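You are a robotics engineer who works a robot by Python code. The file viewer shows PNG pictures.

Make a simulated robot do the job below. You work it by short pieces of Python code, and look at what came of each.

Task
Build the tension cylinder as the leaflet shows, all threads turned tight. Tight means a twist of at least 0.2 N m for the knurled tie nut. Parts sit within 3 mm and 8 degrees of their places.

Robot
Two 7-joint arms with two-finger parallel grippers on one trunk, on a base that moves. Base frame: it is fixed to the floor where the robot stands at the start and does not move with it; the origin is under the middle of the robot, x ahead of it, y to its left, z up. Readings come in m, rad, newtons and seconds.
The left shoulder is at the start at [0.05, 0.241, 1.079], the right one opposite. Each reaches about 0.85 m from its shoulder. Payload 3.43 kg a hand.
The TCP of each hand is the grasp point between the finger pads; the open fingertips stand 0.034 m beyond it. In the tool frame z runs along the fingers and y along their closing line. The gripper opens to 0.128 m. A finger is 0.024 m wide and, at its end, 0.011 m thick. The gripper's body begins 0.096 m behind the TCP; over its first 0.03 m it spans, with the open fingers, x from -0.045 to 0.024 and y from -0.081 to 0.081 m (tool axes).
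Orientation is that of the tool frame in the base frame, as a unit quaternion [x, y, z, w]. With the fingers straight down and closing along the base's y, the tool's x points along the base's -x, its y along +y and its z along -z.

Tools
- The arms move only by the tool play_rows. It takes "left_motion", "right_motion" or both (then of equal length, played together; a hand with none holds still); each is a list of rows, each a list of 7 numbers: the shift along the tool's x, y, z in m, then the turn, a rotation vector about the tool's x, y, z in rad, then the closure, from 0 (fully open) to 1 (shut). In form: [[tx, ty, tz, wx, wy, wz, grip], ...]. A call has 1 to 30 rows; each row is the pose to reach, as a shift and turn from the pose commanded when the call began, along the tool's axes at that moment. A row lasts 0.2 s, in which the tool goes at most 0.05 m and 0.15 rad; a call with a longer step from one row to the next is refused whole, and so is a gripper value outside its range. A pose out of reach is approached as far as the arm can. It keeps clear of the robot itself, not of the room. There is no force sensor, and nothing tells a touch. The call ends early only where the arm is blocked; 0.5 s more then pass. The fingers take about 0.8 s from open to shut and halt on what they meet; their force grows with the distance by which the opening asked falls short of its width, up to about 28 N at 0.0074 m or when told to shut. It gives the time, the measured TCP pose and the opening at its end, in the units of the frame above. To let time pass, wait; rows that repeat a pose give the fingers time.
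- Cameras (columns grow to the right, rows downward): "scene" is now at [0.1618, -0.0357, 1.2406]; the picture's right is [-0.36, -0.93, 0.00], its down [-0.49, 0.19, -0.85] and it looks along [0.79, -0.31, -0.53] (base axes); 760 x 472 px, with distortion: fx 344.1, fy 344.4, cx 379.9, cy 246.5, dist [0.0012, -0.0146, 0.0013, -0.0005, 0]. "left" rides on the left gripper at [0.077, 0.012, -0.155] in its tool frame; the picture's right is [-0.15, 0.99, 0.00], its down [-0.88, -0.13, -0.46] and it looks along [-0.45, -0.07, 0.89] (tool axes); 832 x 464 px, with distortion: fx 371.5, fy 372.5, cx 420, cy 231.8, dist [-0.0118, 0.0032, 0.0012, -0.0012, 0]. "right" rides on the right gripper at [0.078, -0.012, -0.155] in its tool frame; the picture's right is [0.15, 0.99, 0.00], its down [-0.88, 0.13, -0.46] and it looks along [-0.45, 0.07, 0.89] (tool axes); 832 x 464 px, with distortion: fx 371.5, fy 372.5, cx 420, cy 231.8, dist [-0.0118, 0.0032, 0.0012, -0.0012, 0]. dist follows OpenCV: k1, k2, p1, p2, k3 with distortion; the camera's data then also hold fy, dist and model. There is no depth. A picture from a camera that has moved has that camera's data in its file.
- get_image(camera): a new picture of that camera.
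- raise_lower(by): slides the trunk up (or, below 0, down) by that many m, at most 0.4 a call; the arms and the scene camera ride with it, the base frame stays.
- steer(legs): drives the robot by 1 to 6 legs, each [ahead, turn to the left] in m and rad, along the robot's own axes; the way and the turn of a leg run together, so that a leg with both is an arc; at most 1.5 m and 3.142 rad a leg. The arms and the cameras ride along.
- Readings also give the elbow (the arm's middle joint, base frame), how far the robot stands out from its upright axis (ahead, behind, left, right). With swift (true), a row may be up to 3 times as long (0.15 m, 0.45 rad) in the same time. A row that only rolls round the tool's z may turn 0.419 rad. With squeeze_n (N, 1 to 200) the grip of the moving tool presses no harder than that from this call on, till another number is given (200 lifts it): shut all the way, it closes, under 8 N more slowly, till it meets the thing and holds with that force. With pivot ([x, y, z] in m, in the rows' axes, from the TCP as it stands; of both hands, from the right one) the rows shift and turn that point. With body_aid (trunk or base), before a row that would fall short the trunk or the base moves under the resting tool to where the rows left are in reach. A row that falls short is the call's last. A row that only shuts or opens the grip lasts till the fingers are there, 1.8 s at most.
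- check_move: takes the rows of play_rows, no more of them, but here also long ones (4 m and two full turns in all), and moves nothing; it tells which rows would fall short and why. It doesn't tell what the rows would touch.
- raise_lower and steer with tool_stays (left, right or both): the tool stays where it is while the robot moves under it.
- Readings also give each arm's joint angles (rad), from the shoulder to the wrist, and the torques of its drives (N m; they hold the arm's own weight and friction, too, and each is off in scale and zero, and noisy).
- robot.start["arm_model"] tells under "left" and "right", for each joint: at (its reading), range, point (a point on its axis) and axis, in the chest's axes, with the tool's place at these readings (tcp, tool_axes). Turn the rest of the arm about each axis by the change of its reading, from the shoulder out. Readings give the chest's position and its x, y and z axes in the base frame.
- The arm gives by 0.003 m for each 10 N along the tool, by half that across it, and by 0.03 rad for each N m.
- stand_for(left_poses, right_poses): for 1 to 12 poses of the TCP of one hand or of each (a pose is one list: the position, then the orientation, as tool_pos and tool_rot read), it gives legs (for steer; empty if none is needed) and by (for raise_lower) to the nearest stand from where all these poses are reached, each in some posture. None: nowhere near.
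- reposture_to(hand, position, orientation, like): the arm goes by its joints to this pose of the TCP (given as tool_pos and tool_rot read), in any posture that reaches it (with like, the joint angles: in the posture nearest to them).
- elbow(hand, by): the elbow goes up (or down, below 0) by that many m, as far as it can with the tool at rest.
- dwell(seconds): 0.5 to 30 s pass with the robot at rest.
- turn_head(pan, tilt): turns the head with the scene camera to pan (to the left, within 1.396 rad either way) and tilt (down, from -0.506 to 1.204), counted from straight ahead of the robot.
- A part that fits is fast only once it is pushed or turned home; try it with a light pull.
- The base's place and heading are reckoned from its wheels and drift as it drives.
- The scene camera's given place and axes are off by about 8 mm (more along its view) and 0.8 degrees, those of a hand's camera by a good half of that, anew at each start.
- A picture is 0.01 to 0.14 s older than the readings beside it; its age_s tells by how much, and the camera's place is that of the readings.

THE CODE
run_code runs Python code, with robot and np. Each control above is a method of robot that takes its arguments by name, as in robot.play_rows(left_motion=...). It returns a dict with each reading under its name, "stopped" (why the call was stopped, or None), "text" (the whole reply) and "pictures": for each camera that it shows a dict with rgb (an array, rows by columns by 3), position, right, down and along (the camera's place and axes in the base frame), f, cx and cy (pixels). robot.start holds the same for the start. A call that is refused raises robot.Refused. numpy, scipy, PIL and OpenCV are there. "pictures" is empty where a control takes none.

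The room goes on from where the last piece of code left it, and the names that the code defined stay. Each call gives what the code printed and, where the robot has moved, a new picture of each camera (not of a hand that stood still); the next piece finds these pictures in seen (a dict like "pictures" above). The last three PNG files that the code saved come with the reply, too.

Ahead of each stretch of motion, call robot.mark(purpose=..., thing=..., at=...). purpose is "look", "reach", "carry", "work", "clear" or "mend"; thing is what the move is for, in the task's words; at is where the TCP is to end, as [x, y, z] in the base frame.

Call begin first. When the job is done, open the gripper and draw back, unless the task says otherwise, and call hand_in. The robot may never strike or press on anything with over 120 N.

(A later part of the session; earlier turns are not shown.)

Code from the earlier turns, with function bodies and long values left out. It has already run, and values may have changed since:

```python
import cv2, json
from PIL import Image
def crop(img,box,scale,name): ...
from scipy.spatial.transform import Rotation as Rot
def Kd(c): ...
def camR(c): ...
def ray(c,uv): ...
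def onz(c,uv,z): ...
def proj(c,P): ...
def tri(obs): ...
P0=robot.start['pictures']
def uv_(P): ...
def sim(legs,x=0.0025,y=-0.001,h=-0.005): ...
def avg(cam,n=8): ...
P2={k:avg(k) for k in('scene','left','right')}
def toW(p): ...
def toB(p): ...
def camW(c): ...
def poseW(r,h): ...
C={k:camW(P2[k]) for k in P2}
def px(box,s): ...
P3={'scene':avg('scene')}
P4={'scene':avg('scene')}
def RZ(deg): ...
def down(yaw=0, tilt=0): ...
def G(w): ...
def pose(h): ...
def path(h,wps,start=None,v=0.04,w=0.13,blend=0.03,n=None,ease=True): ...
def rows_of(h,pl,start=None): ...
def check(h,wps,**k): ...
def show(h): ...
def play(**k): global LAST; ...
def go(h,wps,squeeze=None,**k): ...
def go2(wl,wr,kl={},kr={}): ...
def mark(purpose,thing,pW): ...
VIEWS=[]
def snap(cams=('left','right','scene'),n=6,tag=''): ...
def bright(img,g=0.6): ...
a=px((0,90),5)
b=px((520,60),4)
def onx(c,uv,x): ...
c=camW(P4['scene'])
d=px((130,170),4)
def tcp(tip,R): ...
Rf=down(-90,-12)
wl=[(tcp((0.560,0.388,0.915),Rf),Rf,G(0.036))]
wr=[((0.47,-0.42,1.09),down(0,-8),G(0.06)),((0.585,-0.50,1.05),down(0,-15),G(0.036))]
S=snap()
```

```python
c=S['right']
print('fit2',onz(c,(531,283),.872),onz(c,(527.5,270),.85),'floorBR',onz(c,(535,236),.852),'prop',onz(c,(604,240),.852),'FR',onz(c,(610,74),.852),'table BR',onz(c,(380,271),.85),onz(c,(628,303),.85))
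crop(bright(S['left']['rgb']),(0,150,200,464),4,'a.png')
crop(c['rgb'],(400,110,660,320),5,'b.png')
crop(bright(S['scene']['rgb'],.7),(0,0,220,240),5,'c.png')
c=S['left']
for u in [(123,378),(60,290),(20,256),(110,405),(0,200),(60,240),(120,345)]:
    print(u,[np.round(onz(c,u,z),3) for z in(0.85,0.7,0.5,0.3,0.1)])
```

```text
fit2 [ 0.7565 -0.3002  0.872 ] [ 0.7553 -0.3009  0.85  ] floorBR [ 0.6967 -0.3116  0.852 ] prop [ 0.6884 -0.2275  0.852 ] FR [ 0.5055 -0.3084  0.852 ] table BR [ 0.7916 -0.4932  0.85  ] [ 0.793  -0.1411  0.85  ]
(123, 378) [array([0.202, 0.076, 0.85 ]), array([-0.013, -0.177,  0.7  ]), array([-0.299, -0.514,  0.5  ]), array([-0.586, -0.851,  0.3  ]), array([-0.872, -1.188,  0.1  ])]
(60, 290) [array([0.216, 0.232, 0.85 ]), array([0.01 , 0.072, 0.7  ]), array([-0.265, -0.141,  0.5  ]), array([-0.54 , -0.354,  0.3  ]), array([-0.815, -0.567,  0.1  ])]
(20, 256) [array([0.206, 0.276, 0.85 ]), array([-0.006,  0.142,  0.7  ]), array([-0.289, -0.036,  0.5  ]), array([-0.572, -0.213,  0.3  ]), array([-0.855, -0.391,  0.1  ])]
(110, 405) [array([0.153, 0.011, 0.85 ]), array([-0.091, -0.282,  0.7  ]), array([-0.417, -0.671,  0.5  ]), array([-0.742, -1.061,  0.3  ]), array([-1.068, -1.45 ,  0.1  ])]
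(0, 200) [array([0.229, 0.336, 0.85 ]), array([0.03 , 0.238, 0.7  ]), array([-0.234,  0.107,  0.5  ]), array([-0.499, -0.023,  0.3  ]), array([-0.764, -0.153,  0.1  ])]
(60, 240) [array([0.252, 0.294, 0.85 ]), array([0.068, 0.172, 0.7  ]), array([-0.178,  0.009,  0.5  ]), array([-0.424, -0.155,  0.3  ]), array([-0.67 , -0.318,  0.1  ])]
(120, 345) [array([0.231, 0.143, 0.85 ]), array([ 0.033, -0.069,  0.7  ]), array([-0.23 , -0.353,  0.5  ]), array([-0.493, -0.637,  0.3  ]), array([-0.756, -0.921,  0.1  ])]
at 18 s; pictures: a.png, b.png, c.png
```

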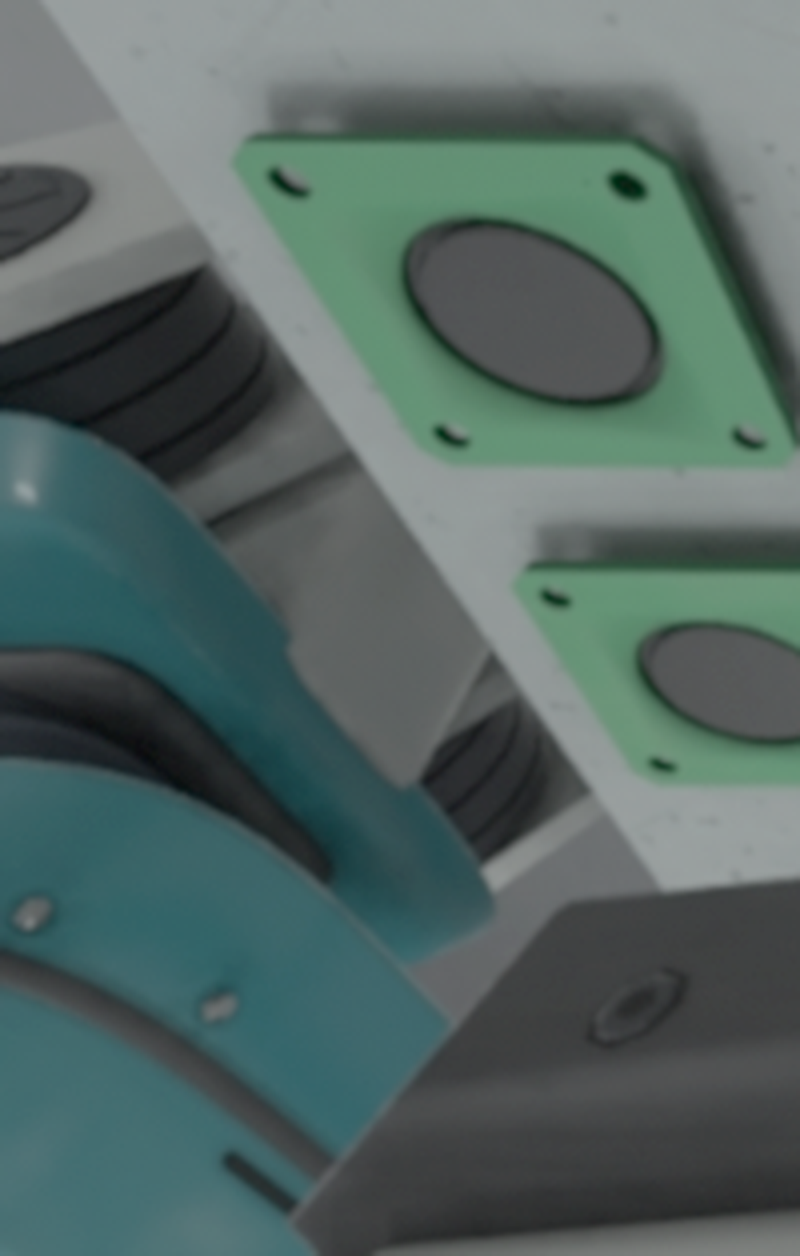

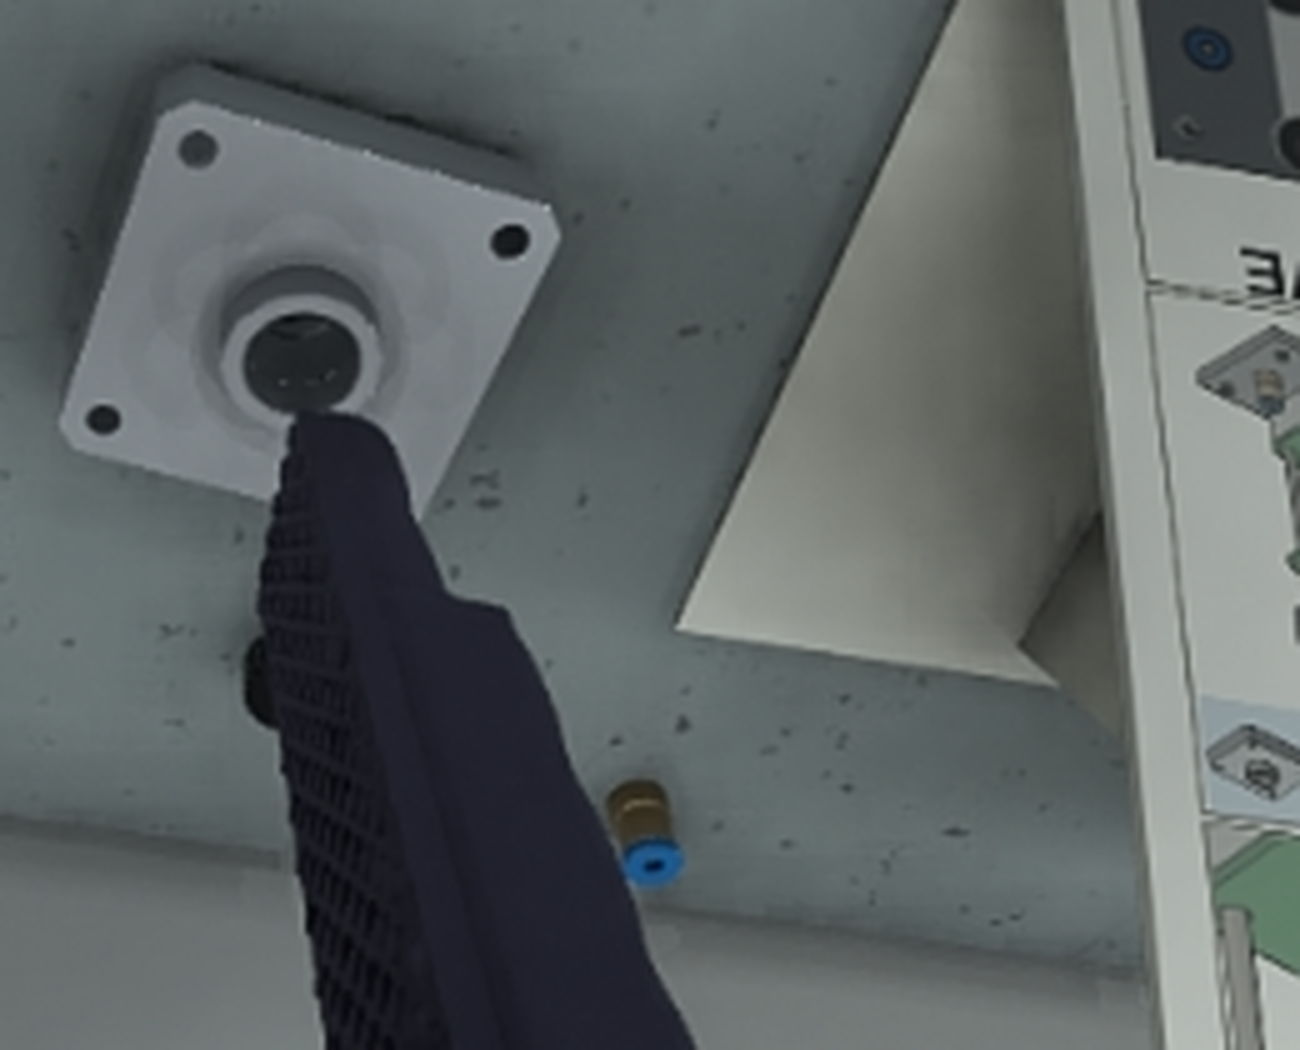

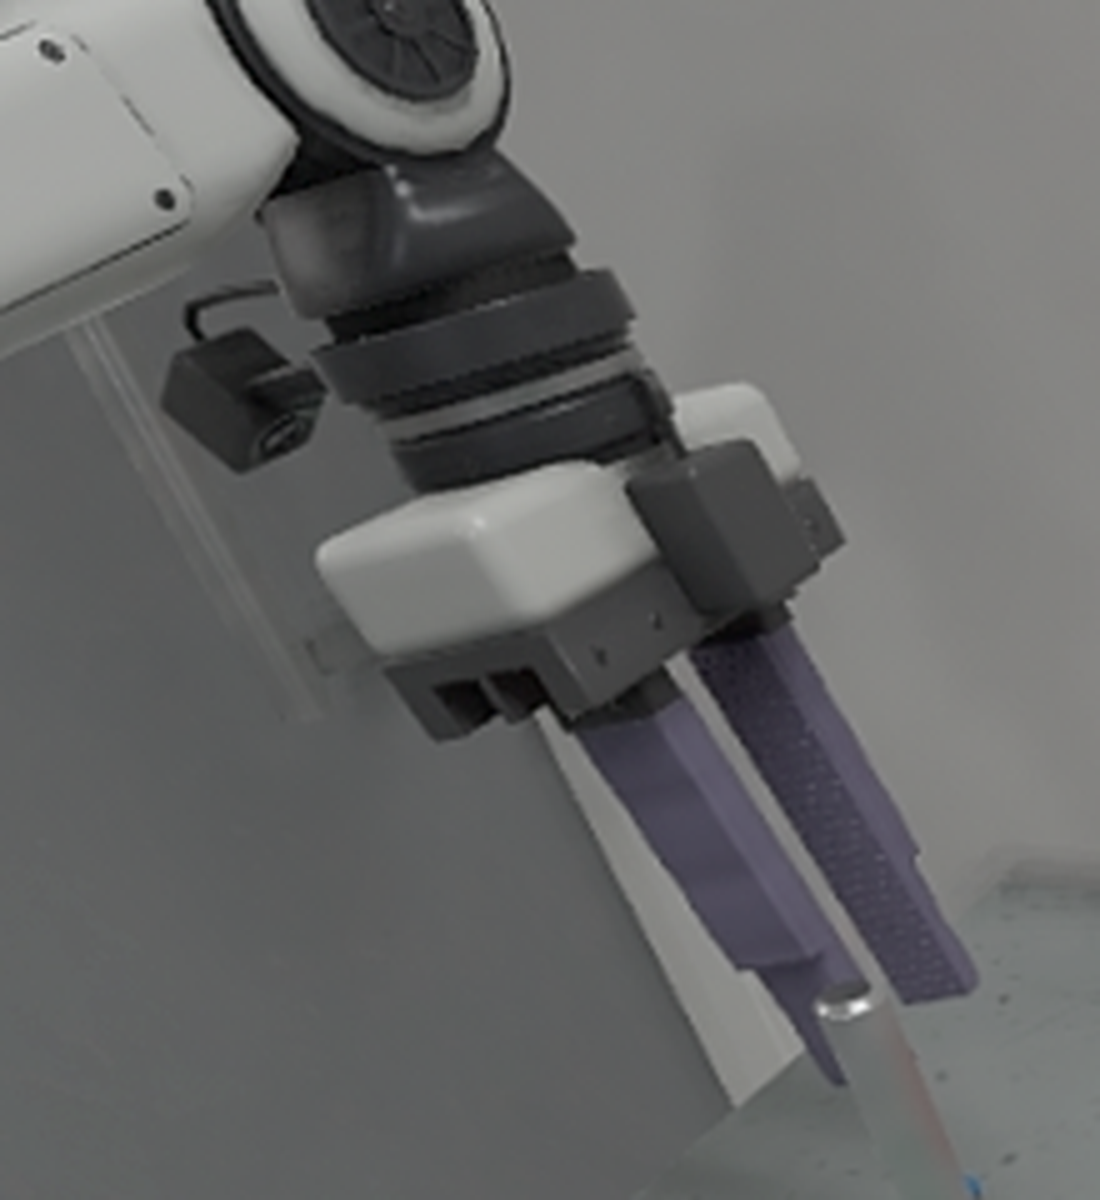

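```python
for c in VIEWS:
    if 'tool' in c:
        p,R=c['tool']; print(c['id'],c['cam'],R.T@(c['position']-p),Rot.from_matrix(R.T@camR(c)).as_rotvec())
for nm,P in(('P3',P3),('P4',P4)):
    c=camW(P['scene']);c['cam']='scene';c['tag']=nm;c['id']=len(VIEWS);VIEWS.append(c)
from scipy import ndimage as ndi
from scipy.optimize import least_squares
ZT=0.85; RES=0.0005; X0,X1,Y0,Y1=0.272,0.785,-0.485,0.515
gx=np.arange(X0,X1,RES);gy=np.arange(Y0,Y1,RES)
GX,GY=np.meshgrid(gx,gy,indexing='ij')
def fproj(c,P):
    Q=(P-c['position'])@camR(c); x=Q[...,0]/Q[...,2];y=Q[...,1]/Q[...,2];k1,k2,p1,p2,k3=c['dist']
    r2=x*x+y*y;s=1+k1*r2+k2*r2*r2
    u=c['f']*(x*s+2*p1*x*y+p2*(r2+2*x*x))+c['cx'];v=c['fy']*(y*s+p1*(r2+2*y*y)+2*p2*x*y)+c['cy']
    bad=(Q[...,2]<0.02)|(r2>3)
    return np.where(bad,-1e3,u),np.where(bad,-1e3,v),Q[...,2]
def ortho(c,z=None):
    z=ZT if z is None else z
    u,v,d=fproj(c,np.stack([GX,GY,np.full_like(GX,z)],-1))
    return cv2.remap(c['rgb'],u.astype(np.float32),v.astype(np.float32),cv2.INTER_CUBIC,borderValue=0)
ims=[ortho(VIEWS[i])[::-1,::-1] for i in(1,5,7)]
for i,im in enumerate(ims): Image.fromarray(im).resize((1500,770)).save('abc'[i]+'.png')
for i in(0,1,2,3,5,6,7): 
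    o=ortho(VIEWS[i]).reshape(-1,3);o=o[o.sum(1)>0];print(i,np.median(o,0))
```

```text
3 left [ 0.0775  0.0097 -0.1558] [-0.3514 -0.4065  1.6817]
5 left [ 0.0774  0.0121 -0.155 ] [-0.3495 -0.4053  1.683 ]
6 right [ 0.0777 -0.0108 -0.1561] [-0.3897 -0.336   1.3966]
0 [81. 85. 82.]
1 [ 98. 105. 106.]
2 [93. 96. 93.]
3 [89. 93. 91.]
5 [63. 69. 66.]
6 [105. 116. 114.]
7 [ 97. 100.  97.]
at 18 s; pictures: a.png, b.png, c.png
```

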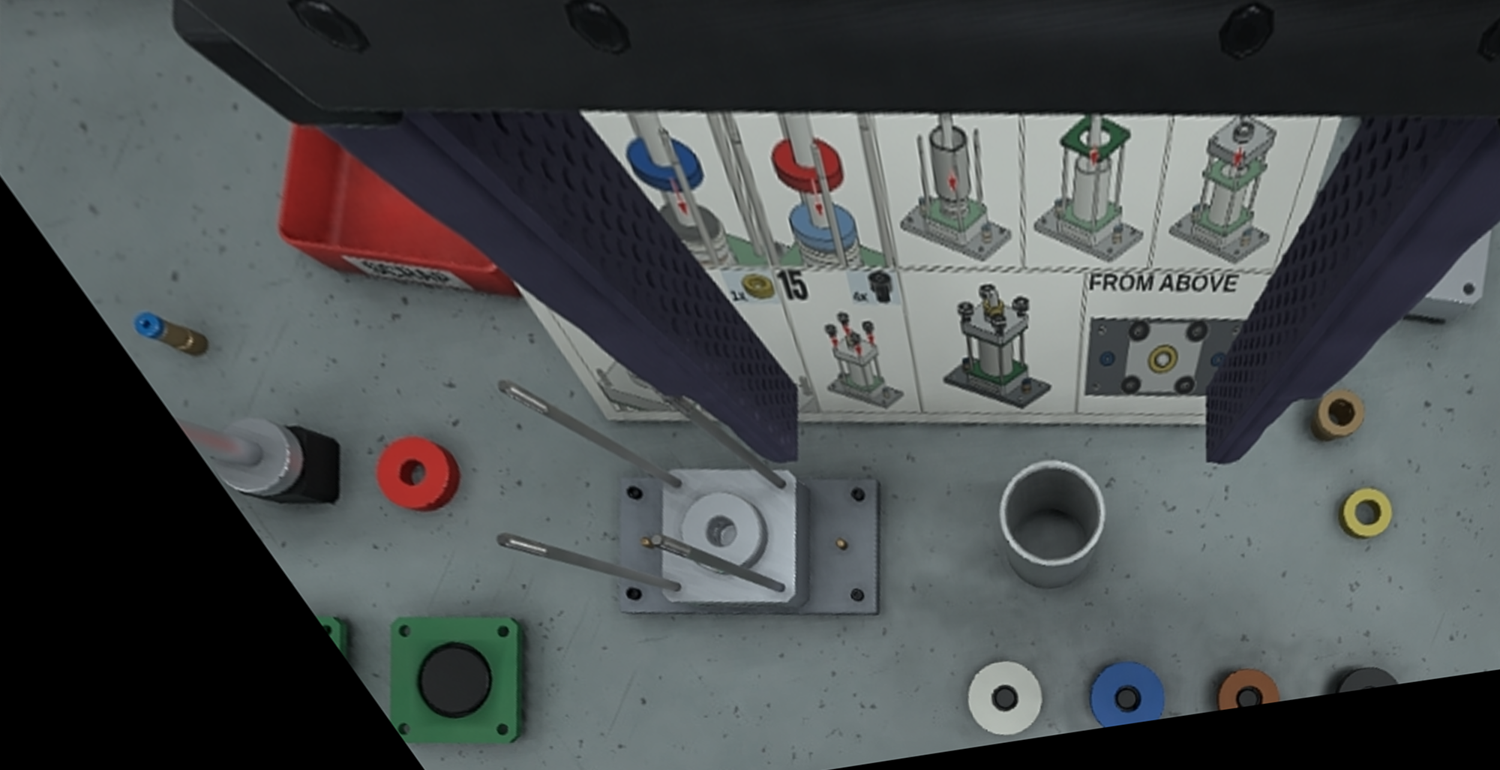

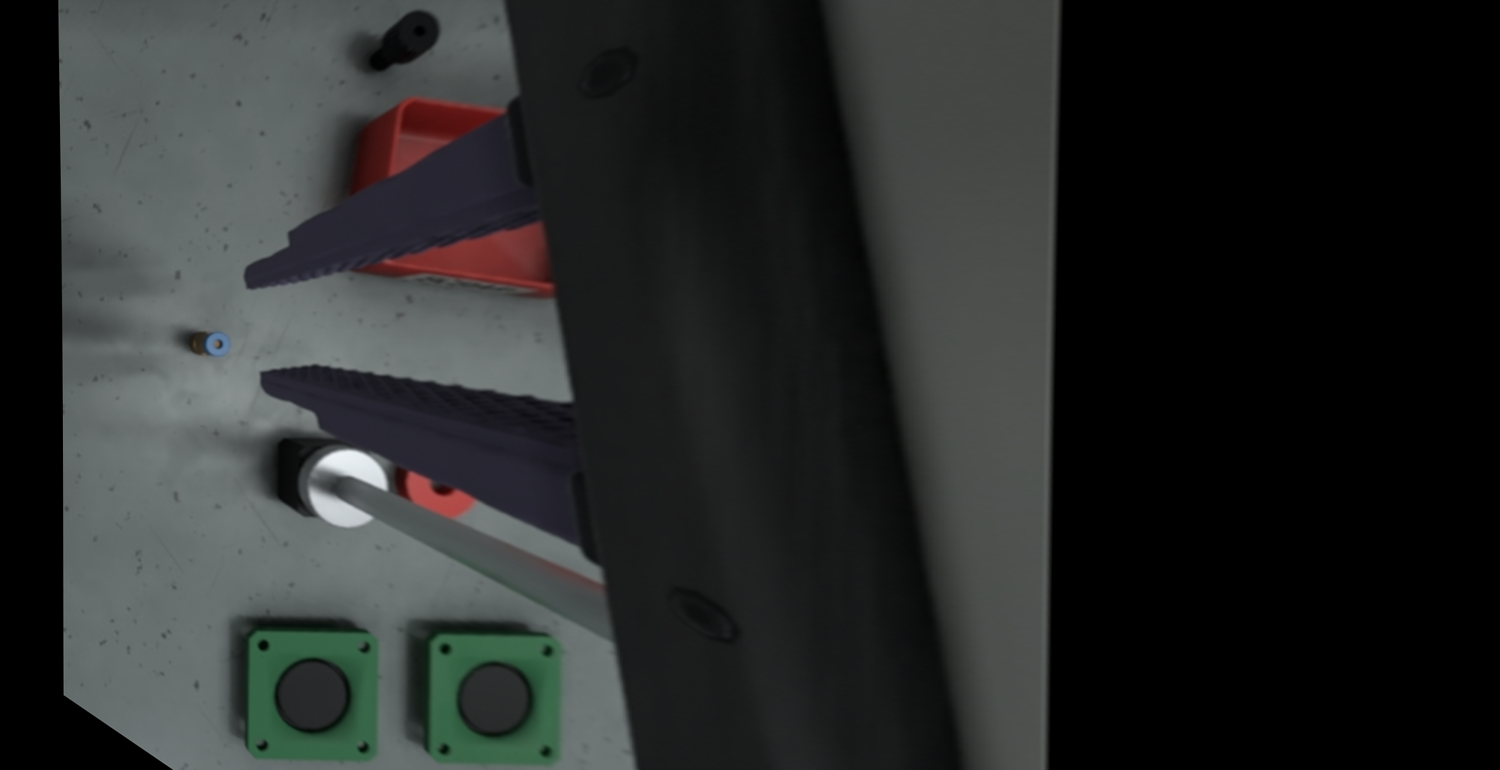

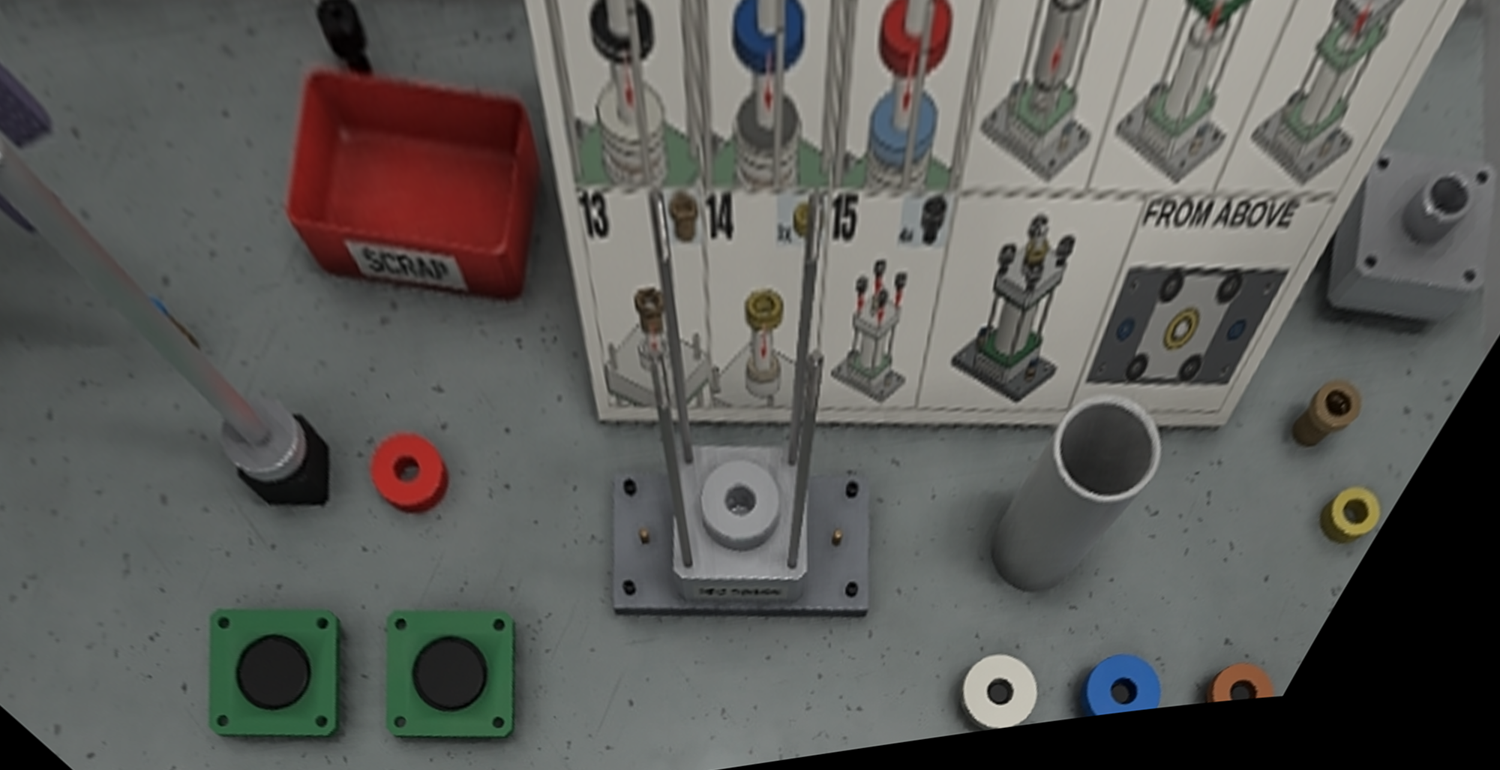

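```python
from scipy.spatial import cKDTree
from scipy.sparse import lil_matrix
def withpose(c,p,R):
    d=dict(c);d['position']=np.array(p);d['right'],d['down'],d['along']=R[:,0],R[:,1],R[:,2];return d
def pert(c,x):
    R=camR(c); return withpose(c,c['position']+R@x[:3],R@Rot.from_rotvec(x[3:]).as_matrix())
MC={k:np.zeros(6) for k in('left','right','scene')}
def nominal(c): return pert(c,MC[c['cam']])
def detect(c,thr=0.018,dbg=False):
    cc=c.get('fit') or nominal(c)
    u,v,d=fproj(cc,np.stack([GX,GY,np.full_like(GX,ZT)],-1))
    img=c['rgb'];H,W=img.shape[:2]
    med=cv2.medianBlur(img,9).astype(np.float32)
    g=med.mean(2)+1
    gr=(med[...,1]-med[...,0])/g; gb=(med[...,1]-med[...,2])/g
    gm=np.hypot(cv2.Sobel(np.log(g),cv2.CV_32F,1,0),cv2.Sobel(np.log(g),cv2.CV_32F,0,1))/8
    lo={'scene':0.015,'left':0.03,'right':0.05}[c['cam']]
    ok=(gr>lo)&(gr<0.16)&(gb>-0.015)&(gb<0.075)&(g>40)&(g<175)&(gm<0.018)
    ok=ndi.binary_opening(ndi.binary_closing(ok,iterations=2),iterations=3); ok=ndi.binary_erosion(ok,iterations=3)
    u=u.astype(np.float32);v=v.astype(np.float32)
    m=cv2.remap(ok.astype(np.uint8),u,v,cv2.INTER_NEAREST,borderValue=0)>0
    o=cv2.remap(np.log(img.astype(np.float32).mean(2)+5),u,v,cv2.INTER_CUBIC,borderMode=cv2.BORDER_REPLICATE)
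    D=cv2.GaussianBlur(o,(0,0),5)-cv2.GaussianBlur(o,(0,0),1.7)
    dist=np.sqrt((GX-cc['position'][0])**2+(GY-cc['position'][1])**2+(ZT-cc['position'][2])**2)
    m&=(dist<0.62)&((cc['position'][2]-ZT)/dist>0.4)
    m&=~((GX>0.5)&(GX<0.705)&(GY>-0.315)&(GY<0.115))
    pk=(D==ndi.maximum_filter(D,7))&(D>thr)&m; pk[:2]=pk[-2:]=0;pk[:,:2]=pk[:,-2:]=0
    i,j=np.nonzero(pk)
    gxx=D[i+1,j]-2*D[i,j]+D[i-1,j];gyy=D[i,j+1]-2*D[i,j]+D[i,j-1];gxy=(D[i+1,j+1]-D[i+1,j-1]-D[i-1,j+1]+D[i-1,j-1])/4
    g1=(D[i+1,j]-D[i-1,j])/2;g2=(D[i,j+1]-D[i,j-1])/2;det=gxx*gyy-gxy**2
    k=(det>0)&((gxx+gyy)**2<det*7)
    di=-(gyy*g1-gxy*g2)/np.where(k,det,1);dj=-(gxx*g2-gxy*g1)/np.where(k,det,1)
    k&=(abs(di)<1)&(abs(dj)<1)
    P=np.c_[X0+(i+di)[k]*RES,Y0+(j+dj)[k]*RES,np.full(k.sum(),ZT)]
    uu,vv,_=fproj(cc,P); c['kp']=np.c_[uu,vv]; c['ks']=D[i,j][k]; c['mask']=ok
    return len(P)
for c in VIEWS: print(c['id'],c['cam'],detect(c))
def drawkp(c,name,s=1.8):
    im=cv2.resize(c['rgb'],None,fx=s,fy=s,interpolation=cv2.INTER_CUBIC).copy()
    for u in c['kp']: cv2.circle(im,tuple(int(round(x)) for x in (u+.5)*s-.5),5,(255,255,0),1)
    Image.fromarray(im).save(name)
drawkp(VIEWS[1],'a.png');drawkp(VIEWS[5],'b.png');drawkp(VIEWS[7],'c.png')
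```

```text
0 left 298
1 right 376
2 scene 283
3 left 215
4 scene 328
5 left 243
6 right 144
7 scene 334
8 scene 91
9 scene 113
at 18 s; pictures: a.png, b.png, c.png
```

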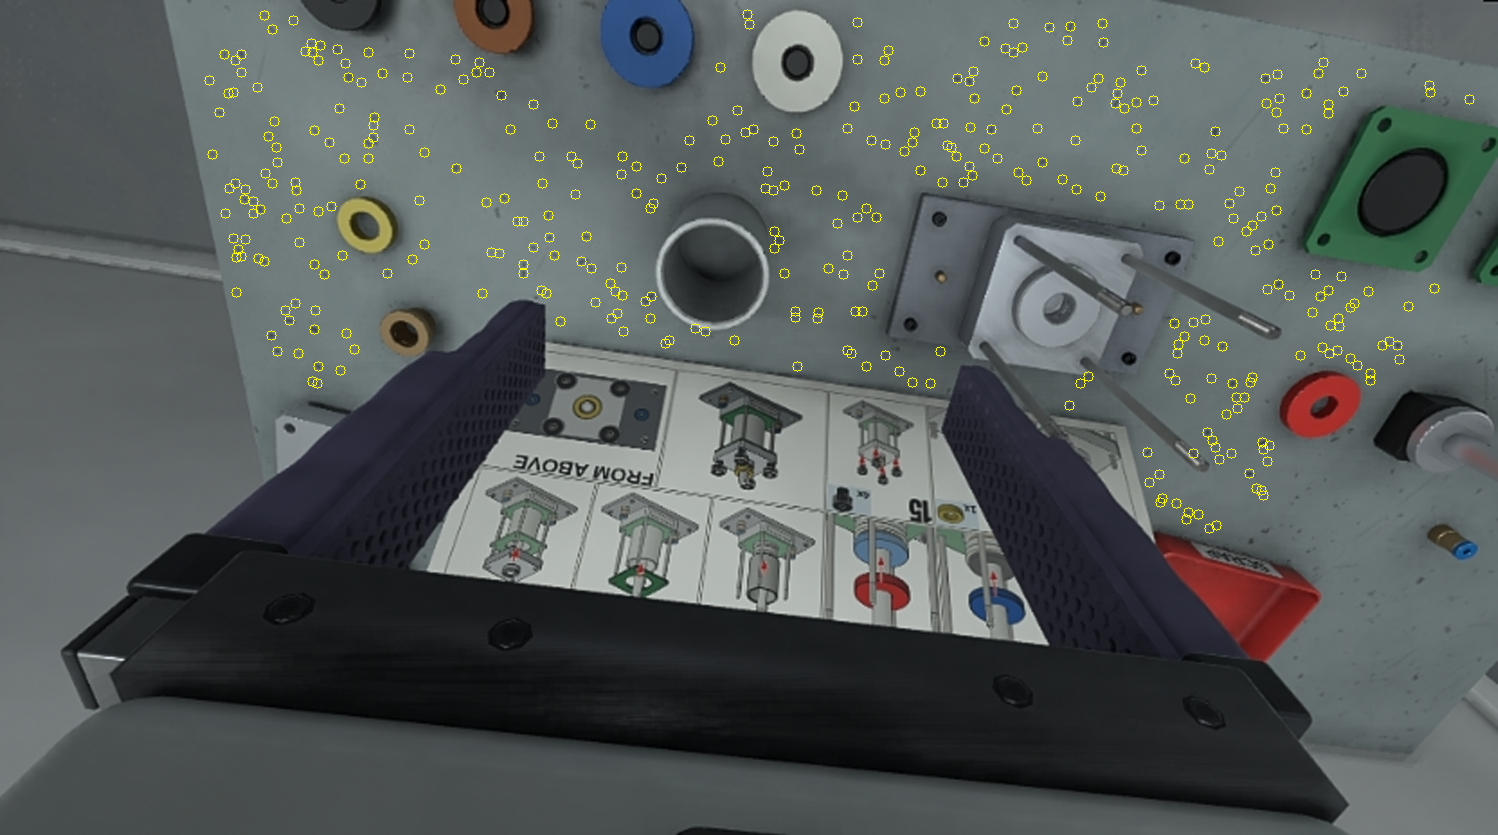

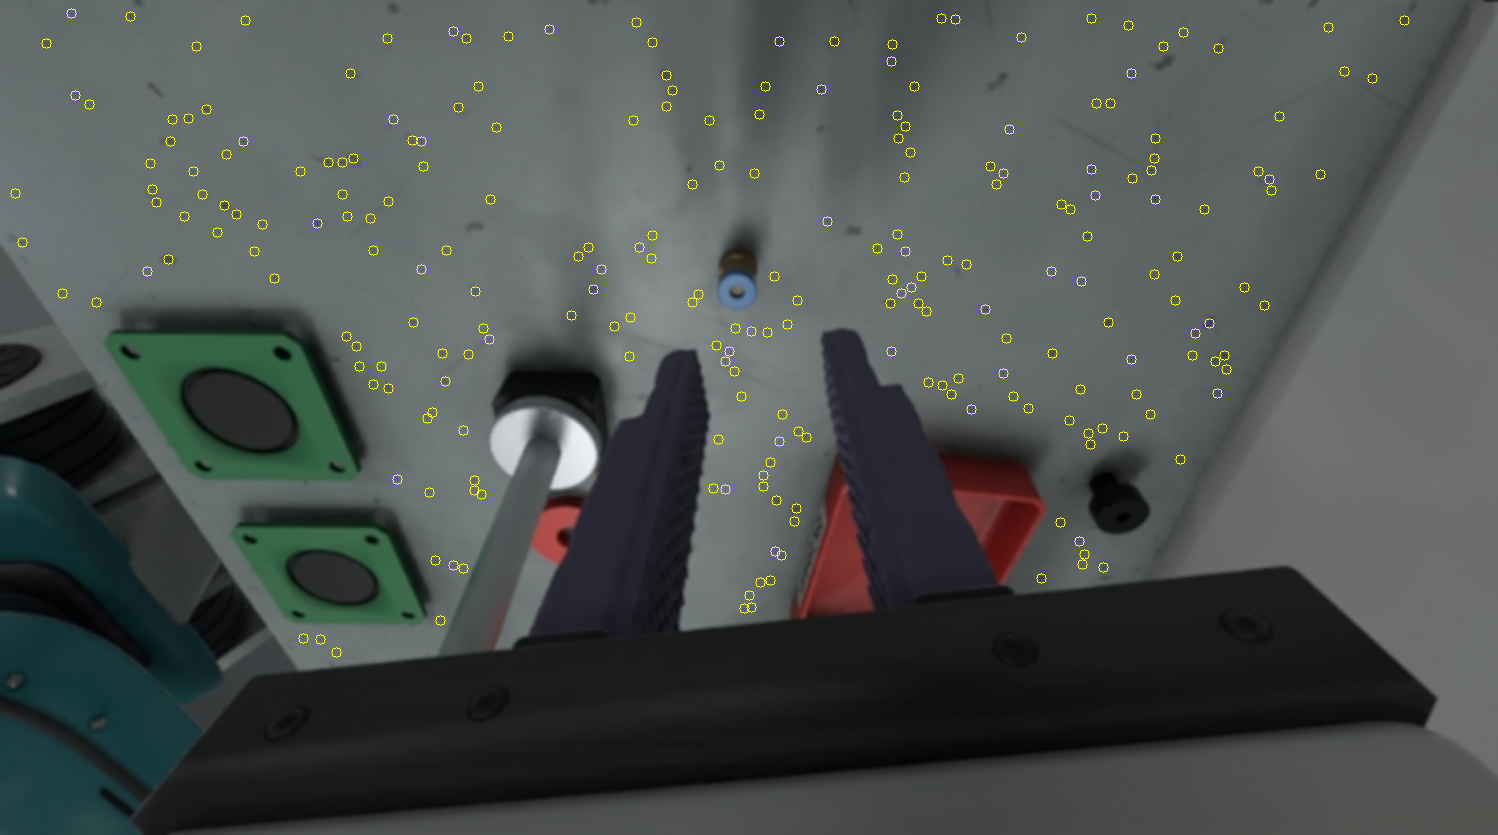

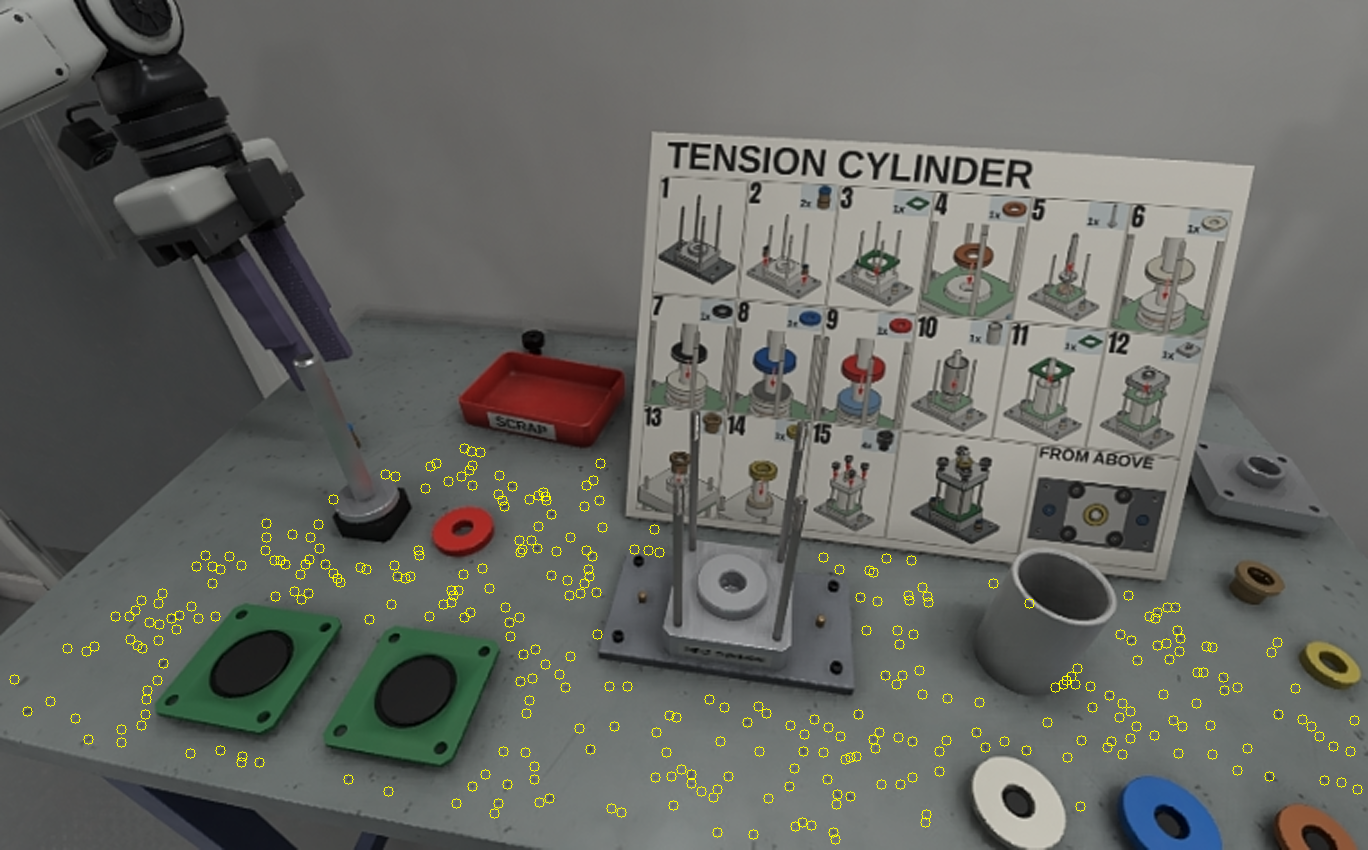

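```python
def norm_pts(c):
    K,d=Kd(c); xy=cv2.undistortPoints(c['kp'].reshape(-1,1,2),K,d).reshape(-1,2); return np.c_[xy,np.ones(len(xy))]
def back(p,R,n,z):
    v=n@R.T; return (p+v*((z-p[2])/v[:,2])[:,None])[:,:2]
def reproj(p,R,XY,z):
    Q=(np.c_[XY,np.full(len(XY),z)]-p)@R; return Q[:,:2]/Q[:,2:]
LM=np.zeros((0,2));LN=np.zeros(0)
def localize(c,rng=0.012,minn=12,verbose=True,good=None):
    c0=nominal(c);p0=c0['position'];R0=camR(c0);n=norm_pts(c);c['n']=n
    idx=np.arange(len(LM)) if good is None else np.nonzero(LN>=good)[0]
    L=LM[idx];tree=cKDTree(L)
    XY=back(p0,R0,n,ZT)
    prs=[(i,j) for i,js in enumerate(tree.query_ball_point(XY,rng)) for j in js]
    if len(prs)<5: print('no overlap');return None
    I,J=np.array(prs).T;Dv=L[J]-XY[I]
    t2=cKDTree(Dv);cnt=np.array([len(x) for x in t2.query_ball_point(Dv,0.0013)])
    sh=Dv[cnt.argmax()];sel=np.linalg.norm(Dv-sh,axis=1)<0.0016
    i,j=I[sel],J[sel];x=np.zeros(6)
    sig=np.r_[[.004]*3,[.01]*3]
    for gate in(0.002,0.0016,0.0012,0.001,0.0009,None):
        def f(x):
            R=R0@Rot.from_rotvec(x[3:]).as_matrix();p=p0+R0@x[:3]
            e=(reproj(p,R,L[j],ZT)-n[i,:2]).ravel()*c['f']/0.35
            return np.r_[e/(1+(e/2)**2)**.25,x/sig]
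        so=least_squares(f,x);x=so.x
        cf=pert(c0,x);p=cf['position'];R=camR(cf)
        if gate is None:break
        d,j=tree.query(back(p,R,n,ZT));i=np.nonzero(d<gate)[0];j=j[i]
    e=(reproj(p,R,L[j],ZT)-n[i,:2])*c['f']
    c['fit']={k:v for k,v in cf.items() if k!='fit'};c['m']=(i,idx[j])
    if verbose: print('view',c['id'],c['cam'],'n',len(i),'/',len(n),'rms px %.2f'%np.sqrt((e**2).mean()),'dpos mm',np.round((p-p0)*1e3,1),'drot mrad',np.round(R0@x[3:]*1e3,1))
    return c['fit']
def extend(c):
    global LM,LN
    i,j=c['m'];cf=c['fit'];XY=back(cf['position'],camR(cf),c['n'],ZT)
    new=np.setdiff1d(np.arange(len(XY)),i)
    if len(LM): new=new[cKDTree(LM).query(XY[new])[0]>0.0013]
    c['m']=(np.r_[i,new].astype(int),np.r_[j,len(LM)+np.arange(len(new))].astype(int))
    LN=np.r_[LN,np.ones(len(new))];LN[np.array(j,int)]+=1;LM=np.r_[LM,XY[new]]
def seed(c):
    global LM,LN
    LM=np.zeros((0,2));LN=np.zeros(0);c['n']=norm_pts(c)
    c['fit']={k:v for k,v in (c.get('fit') or nominal(c)).items() if k!='fit'};c['m']=(np.zeros(0,int),np.zeros(0,int));extend(c)
def bundle(ids,extra=None,sp=0.0009,sr=0.002):
    global ZT,LM,MC
    V=[VIEWS[i] for i in ids];cams=['left','right','scene']
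    cnt=np.zeros(len(LM))
    for c in V: np.add.at(cnt,c['m'][1],1)
    M=[(c['n'][c['m'][0]][cnt[c['m'][1]]>1],c['m'][1][cnt[c['m'][1]]>1]) for c in V]
    F0=[(c['fit']['position'].copy(),camR(c['fit'])) for c in V];N0=[(c['position'],camR(c)) for c in V]
    def unpack(x):
        Rv=Rot.from_rotvec(x[19:].reshape(-1,6)[:,3:]).as_matrix()
        return [(p+x[19+6*k:22+6*k],R@Rv[k]) for k,(p,R) in enumerate(F0)]
    def lms(ps,z,MM):
        S=np.zeros((len(LM),2));Wt=np.zeros(len(LM))+1e-12
        for (p,R),(n,j) in zip(ps,MM):
            XY=back(p,R,n,z);d2=((XY-p[:2])**2).sum(1)+(p[2]-z)**2;w=(p[2]-z)/d2**1.5
            S[:,0]+=np.bincount(j,XY[:,0]*w,len(LM));S[:,1]+=np.bincount(j,XY[:,1]*w,len(LM));Wt+=np.bincount(j,w,len(LM))
        return S/Wt[:,None],Wt
    def f(x):
        ps=unpack(x);z=x[18];L,_=lms(ps,z,M);out=[]
        for (p,R),(n,j),c,(pn,Rn) in zip(ps,M,V,N0):
            e=(reproj(p,R,L[j],z)-n[:,:2]).ravel()*c['f']/0.3;out.append(e/(1+(e/1.5)**2)**.25)
        for (p,R),c,(pn,Rn) in zip(ps,V,N0):
            m=x[6*cams.index(c['cam']):][:6];k=2.0 if c['cam']=='scene' else 1.
            out.append((Rn.T@(p-pn)-m[:3])/sp/k);out.append((Rot.from_matrix(Rn.T@R).as_rotvec()-m[3:])/sr/k)
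        out.append(x[:18]/np.r_[[.003]*3,[.006]*3,[.003]*3,[.006]*3,[.006]*3,[.01]*3])
        if extra: out.append(extra(x))
        return np.concatenate(out)
    x=np.r_[MC['left'],MC['right'],MC['scene'],ZT,np.zeros(6*len(V))]
    for it in range(6):
        r0=f(x);J=np.stack([(f(x+1e-6*np.eye(len(x))[k])-r0)/1e-6 for k in range(len(x))],1)
        H=J.T@J;dx=-np.linalg.solve(H,J.T@r0);x=x+dx
        if abs(dx).max()<2e-5:break
    sd=np.sqrt(np.diag(np.linalg.inv(H)))
    ps=unpack(x);ZT=x[18]
    for k,cam in enumerate(cams): MC[cam]=x[6*k:6*k+6];print(cam,np.round(MC[cam]*1e3,1),'+-',np.round(sd[6*k:6*k+6]*1e3,1))
    print('ZT %.4f +- %.4f'%(ZT,sd[18]))
    L,Wt=lms(ps,ZT,[(c['n'][c['m'][0]],c['m'][1]) for c in V]);LM=np.where(Wt[:,None]>1e-6,L,LM)
    for (p,R),c,(n,j) in zip(ps,V,M):
        c['fit']=withpose(c['fit'],p,R);c0=nominal(c);e=(reproj(p,R,LM[j],ZT)-n[:,:2])*c['f']
        print(c['id'],c['cam'],len(j),'rms %.2f'%np.sqrt((e**2).mean()),np.round((p-c0['position'])*1e3,1),np.round(Rot.from_matrix(R@camR(c0).T).as_rotvec()*1e3,1))
def rebuild(order):
    seed(VIEWS[order[0]])
    for i in order[1:]:
        localize(VIEWS[i],verbose=True);extend(VIEWS[i])
order=[1,0,7,2,3,5,6,8,9]
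rebuild(order); bundle(order)
```

```text
view 0 left n 118 / 298 rms px 0.23 dpos mm [ 1.5 -3.9  0. ] drot mrad [ 1.2 11.2  4. ]
view 7 scene n 248 / 334 rms px 0.21 dpos mm [-1.1 -7.3  1.2] drot mrad [-3.9 -4.3  0.2]
view 2 scene n 250 / 283 rms px 0.22 dpos mm [-2.5 -6.7 -0.1] drot mrad [-4.  -4.5 -0.1]
view 3 left n 95 / 215 rms px 0.19 dpos mm [ 0.2 -4.3 -0.8] drot mrad [-1.3 14.1  3.2]
view 5 left n 169 / 243 rms px 0.24 dpos mm [-0.7 -2.  -0. ] drot mrad [9.4 3.8 3.2]
view 6 right n 49 / 144 rms px 0.27 dpos mm [-5.4  5.3 -5.3] drot mrad [-1.7 -5.   0.7]
view 8 scene n 6 / 91 rms px 0.31 dpos mm [ 3.8 -2.3  0.6] drot mrad [-6.5 -5.  -8.1]
view 9 scene n 79 / 113 rms px 0.17 dpos mm [-1.   3.  -2.7] drot mrad [-4.   2.9 -0.8]
left [-1.6 -1.2 -1.2  9.1  1.  -5.5] +- [0.8 1.3 1.7 1.2 1.5 1.9]
right [ 1.8 -1.3 -3.8 -1.1 -5.1 -4.6] +- [1.3 1.6 1.8 1.8 1.8 2.1]
scene [ 3.7  2.3 -5.6  4.4  4.5 -4.9] +- [1.2 1.9 1.5 2.2 2.5 2.3]
ZT 0.8485 +- 0.0020
1 right 291 rms 0.09 [0.3 0.4 0.6] [ 0.1 -1.  -1.5]
0 left 249 rms 0.10 [ 0.3 -0.1  0.1] [ 0.3 -1.  -0.4]
7 scene 276 rms 0.11 [ 0.3 -0.8  0.4] [-0.9 -1.3  0. ]
2 scene 254 rms 0.11 [ 0.1 -0.5  0.2] [-1.2 -1.2 -0. ]
3 left 147 rms 0.10 [-0.2 -0.1 -0.3] [-0.6  1.1 -0.1]
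5 left 169 rms 0.07 [0.  0.3 0.2] [1.  0.1 1.1]
6 right 50 rms 0.11 [-0.5 -0.3 -0.5] [-1.2  0.8  1.5]
8 scene 6 rms 0.23 [ 0.   0.  -0.7] [-1.9  2.   0.4]
9 scene 79 rms 0.10 [0.7 1.1 0.2] [-0.8 -0.1 -0.3]
at 18 s; pictures: none, as the robot has not moved
```

```python
for c in VIEWS: detect(c)
del VIEWS[8]['fit']; detect(VIEWS[8])
rebuild(order); bundle(order)
# nominal mounts (camera in tool frame)
def Rn_(r,d,a):
    U_,_,Vt=np.linalg.svd(np.array([r,d,a]).T);return U_@Vt
NM={'left':(np.array([0.0773,0.0118,-0.1552]),Rot.from_rotvec([-0.3504,-0.4059,1.6823]).as_matrix()),
    'right':(np.array([0.0777,-0.0118,-0.1552]),None)}
print(Rot.from_rotvec([-0.3504,-0.4059,1.6823]).as_matrix().T,Rot.from_rotvec([-0.3897,-0.336,1.3966]).as_matrix().T)
def tile(items,name,s=10,cols=2,g=0.55):
    ims=[]
    for img,(cx,cy),(w,h) in items:
        x0,y0=int(cx-w//2),int(cy-h//2)
        im=cv2.resize(bright(img[y0:y0+h,x0:x0+w],g),None,fx=s,fy=s,interpolation=cv2.INTER_CUBIC).copy()
        for x in range(x0,x0+w):
            if x%10==0: X=int((x-x0+.5)*s);cv2.line(im,(X,0),(X,8),(255,255,0),1);cv2.putText(im,str(x),(X-12,20),0,.4,(255,255,0),1)
        for y in range(y0,y0+h):
            if y%10==0: Y=int((y-y0+.5)*s);cv2.line(im,(0,Y),(8,Y),(255,255,0),1);cv2.putText(im,str(y),(10,Y+4),0,.4,(255,255,0),1)
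        ims.append(im)
    while len(ims)%cols: ims.append(ims[0]*0)
    Image.fromarray(np.vstack([np.hstack(ims[i:i+cols]) for i in range(0,len(ims),cols)])).save(name)
tile([(VIEWS[1]['rgb'],(290,190),(60,60)),(VIEWS[1]['rgb'],(545,225),(60,60)),(VIEWS[6]['rgb'],(370,200),(60,60)),(VIEWS[6]['rgb'],(470,215),(60,60))],'a.png')
tile([(VIEWS[0]['rgb'],(300,225),(60,60)),(VIEWS[0]['rgb'],(555,195),(60,60)),(VIEWS[5]['rgb'],(380,215),(60,60)),(VIEWS[5]['rgb'],(470,205),(60,60))],'b.png')
```

```text
view 0 left n 123 / 300 rms px 0.19 dpos mm [ 0.2 -0.1  0.2] drot mrad [ 0.4 -1.3 -0.3]
view 7 scene n 252 / 327 rms px 0.15 dpos mm [ 0.2 -0.9  0.4] drot mrad [-0.8 -1.5  0.1]
view 2 scene n 247 / 273 rms px 0.15 dpos mm [-0.  -0.6  0.2] drot mrad [-1.1 -1.3  0.1]
view 3 left n 95 / 221 rms px 0.15 dpos mm [ 0.1 -0.1 -0.2] drot mrad [-0.5  1.9 -0. ]
view 5 left n 174 / 244 rms px 0.20 dpos mm [0.  0.4 0.3] drot mrad [0.9 0.1 1.2]
view 6 right n 52 / 144 rms px 0.20 dpos mm [-0.8 -0.6 -0.9] drot mrad [-0.1 -0.2  1.9]
view 8 scene n 76 / 89 rms px 0.15 dpos mm [ 1.7 -2.7 -0.4] drot mrad [ 1.4 -1.1 -0.5]
view 9 scene n 78 / 113 rms px 0.17 dpos mm [0.6 1.2 0.6] drot mrad [-0.4  0.1 -0.5]
left [-1.5 -1.4 -1.4  8.9  0.8 -5. ] +- [0.8 1.2 1.7 1.2 1.4 1.8]
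right [ 1.7 -1.7 -4.3 -1.  -5.4 -4.1] +- [1.3 1.5 1.7 1.8 1.7 2. ]
scene [ 4.1  2.5 -6.5  5.1  5.8 -5.1] +- [1.1 1.9 1.4 2.1 2.4 2.2]
ZT 0.8483 +- 0.0020
1 right 293 rms 0.09 [0.3 0.6 0.6] [-0.  -1.1 -1.6]
0 left 260 rms 0.11 [0.2 0.  0.1] [ 0.2 -1.1 -0.5]
7 scene 284 rms 0.11 [ 0.4 -0.1 -0. ] [-0.2 -0.6  0.1]
2 scene 251 rms 0.11 [ 0.3  0.1 -0. ] [-0.5 -0.4  0.2]
3 left 149 rms 0.10 [-0.2 -0.1 -0.3] [-0.6  1.  -0.2]
5 left 175 rms 0.08 [-0.1  0.3  0.2] [ 1.2 -0.   1.2]
6 right 52 rms 0.11 [-0.6 -0.5 -0.4] [-1.   0.9  1.5]
8 scene 76 rms 0.13 [ 0.9 -1.1 -0.6] [ 0.3 -0.5 -0.7]
9 scene 78 rms 0.11 [0.6 0.7 0.6] [0.5 0.2 0. ]
[[-0.1467  0.9892 -0.0002]
 [-0.8803 -0.1306 -0.4561]
 [-0.4512 -0.0667  0.8899]] [[ 0.1452  0.9894 -0.0005]
 [-0.8809  0.1291 -0.4553]
 [-0.4504  0.0666  0.8903]]
at 18 s; pictures: a.png, b.png
```

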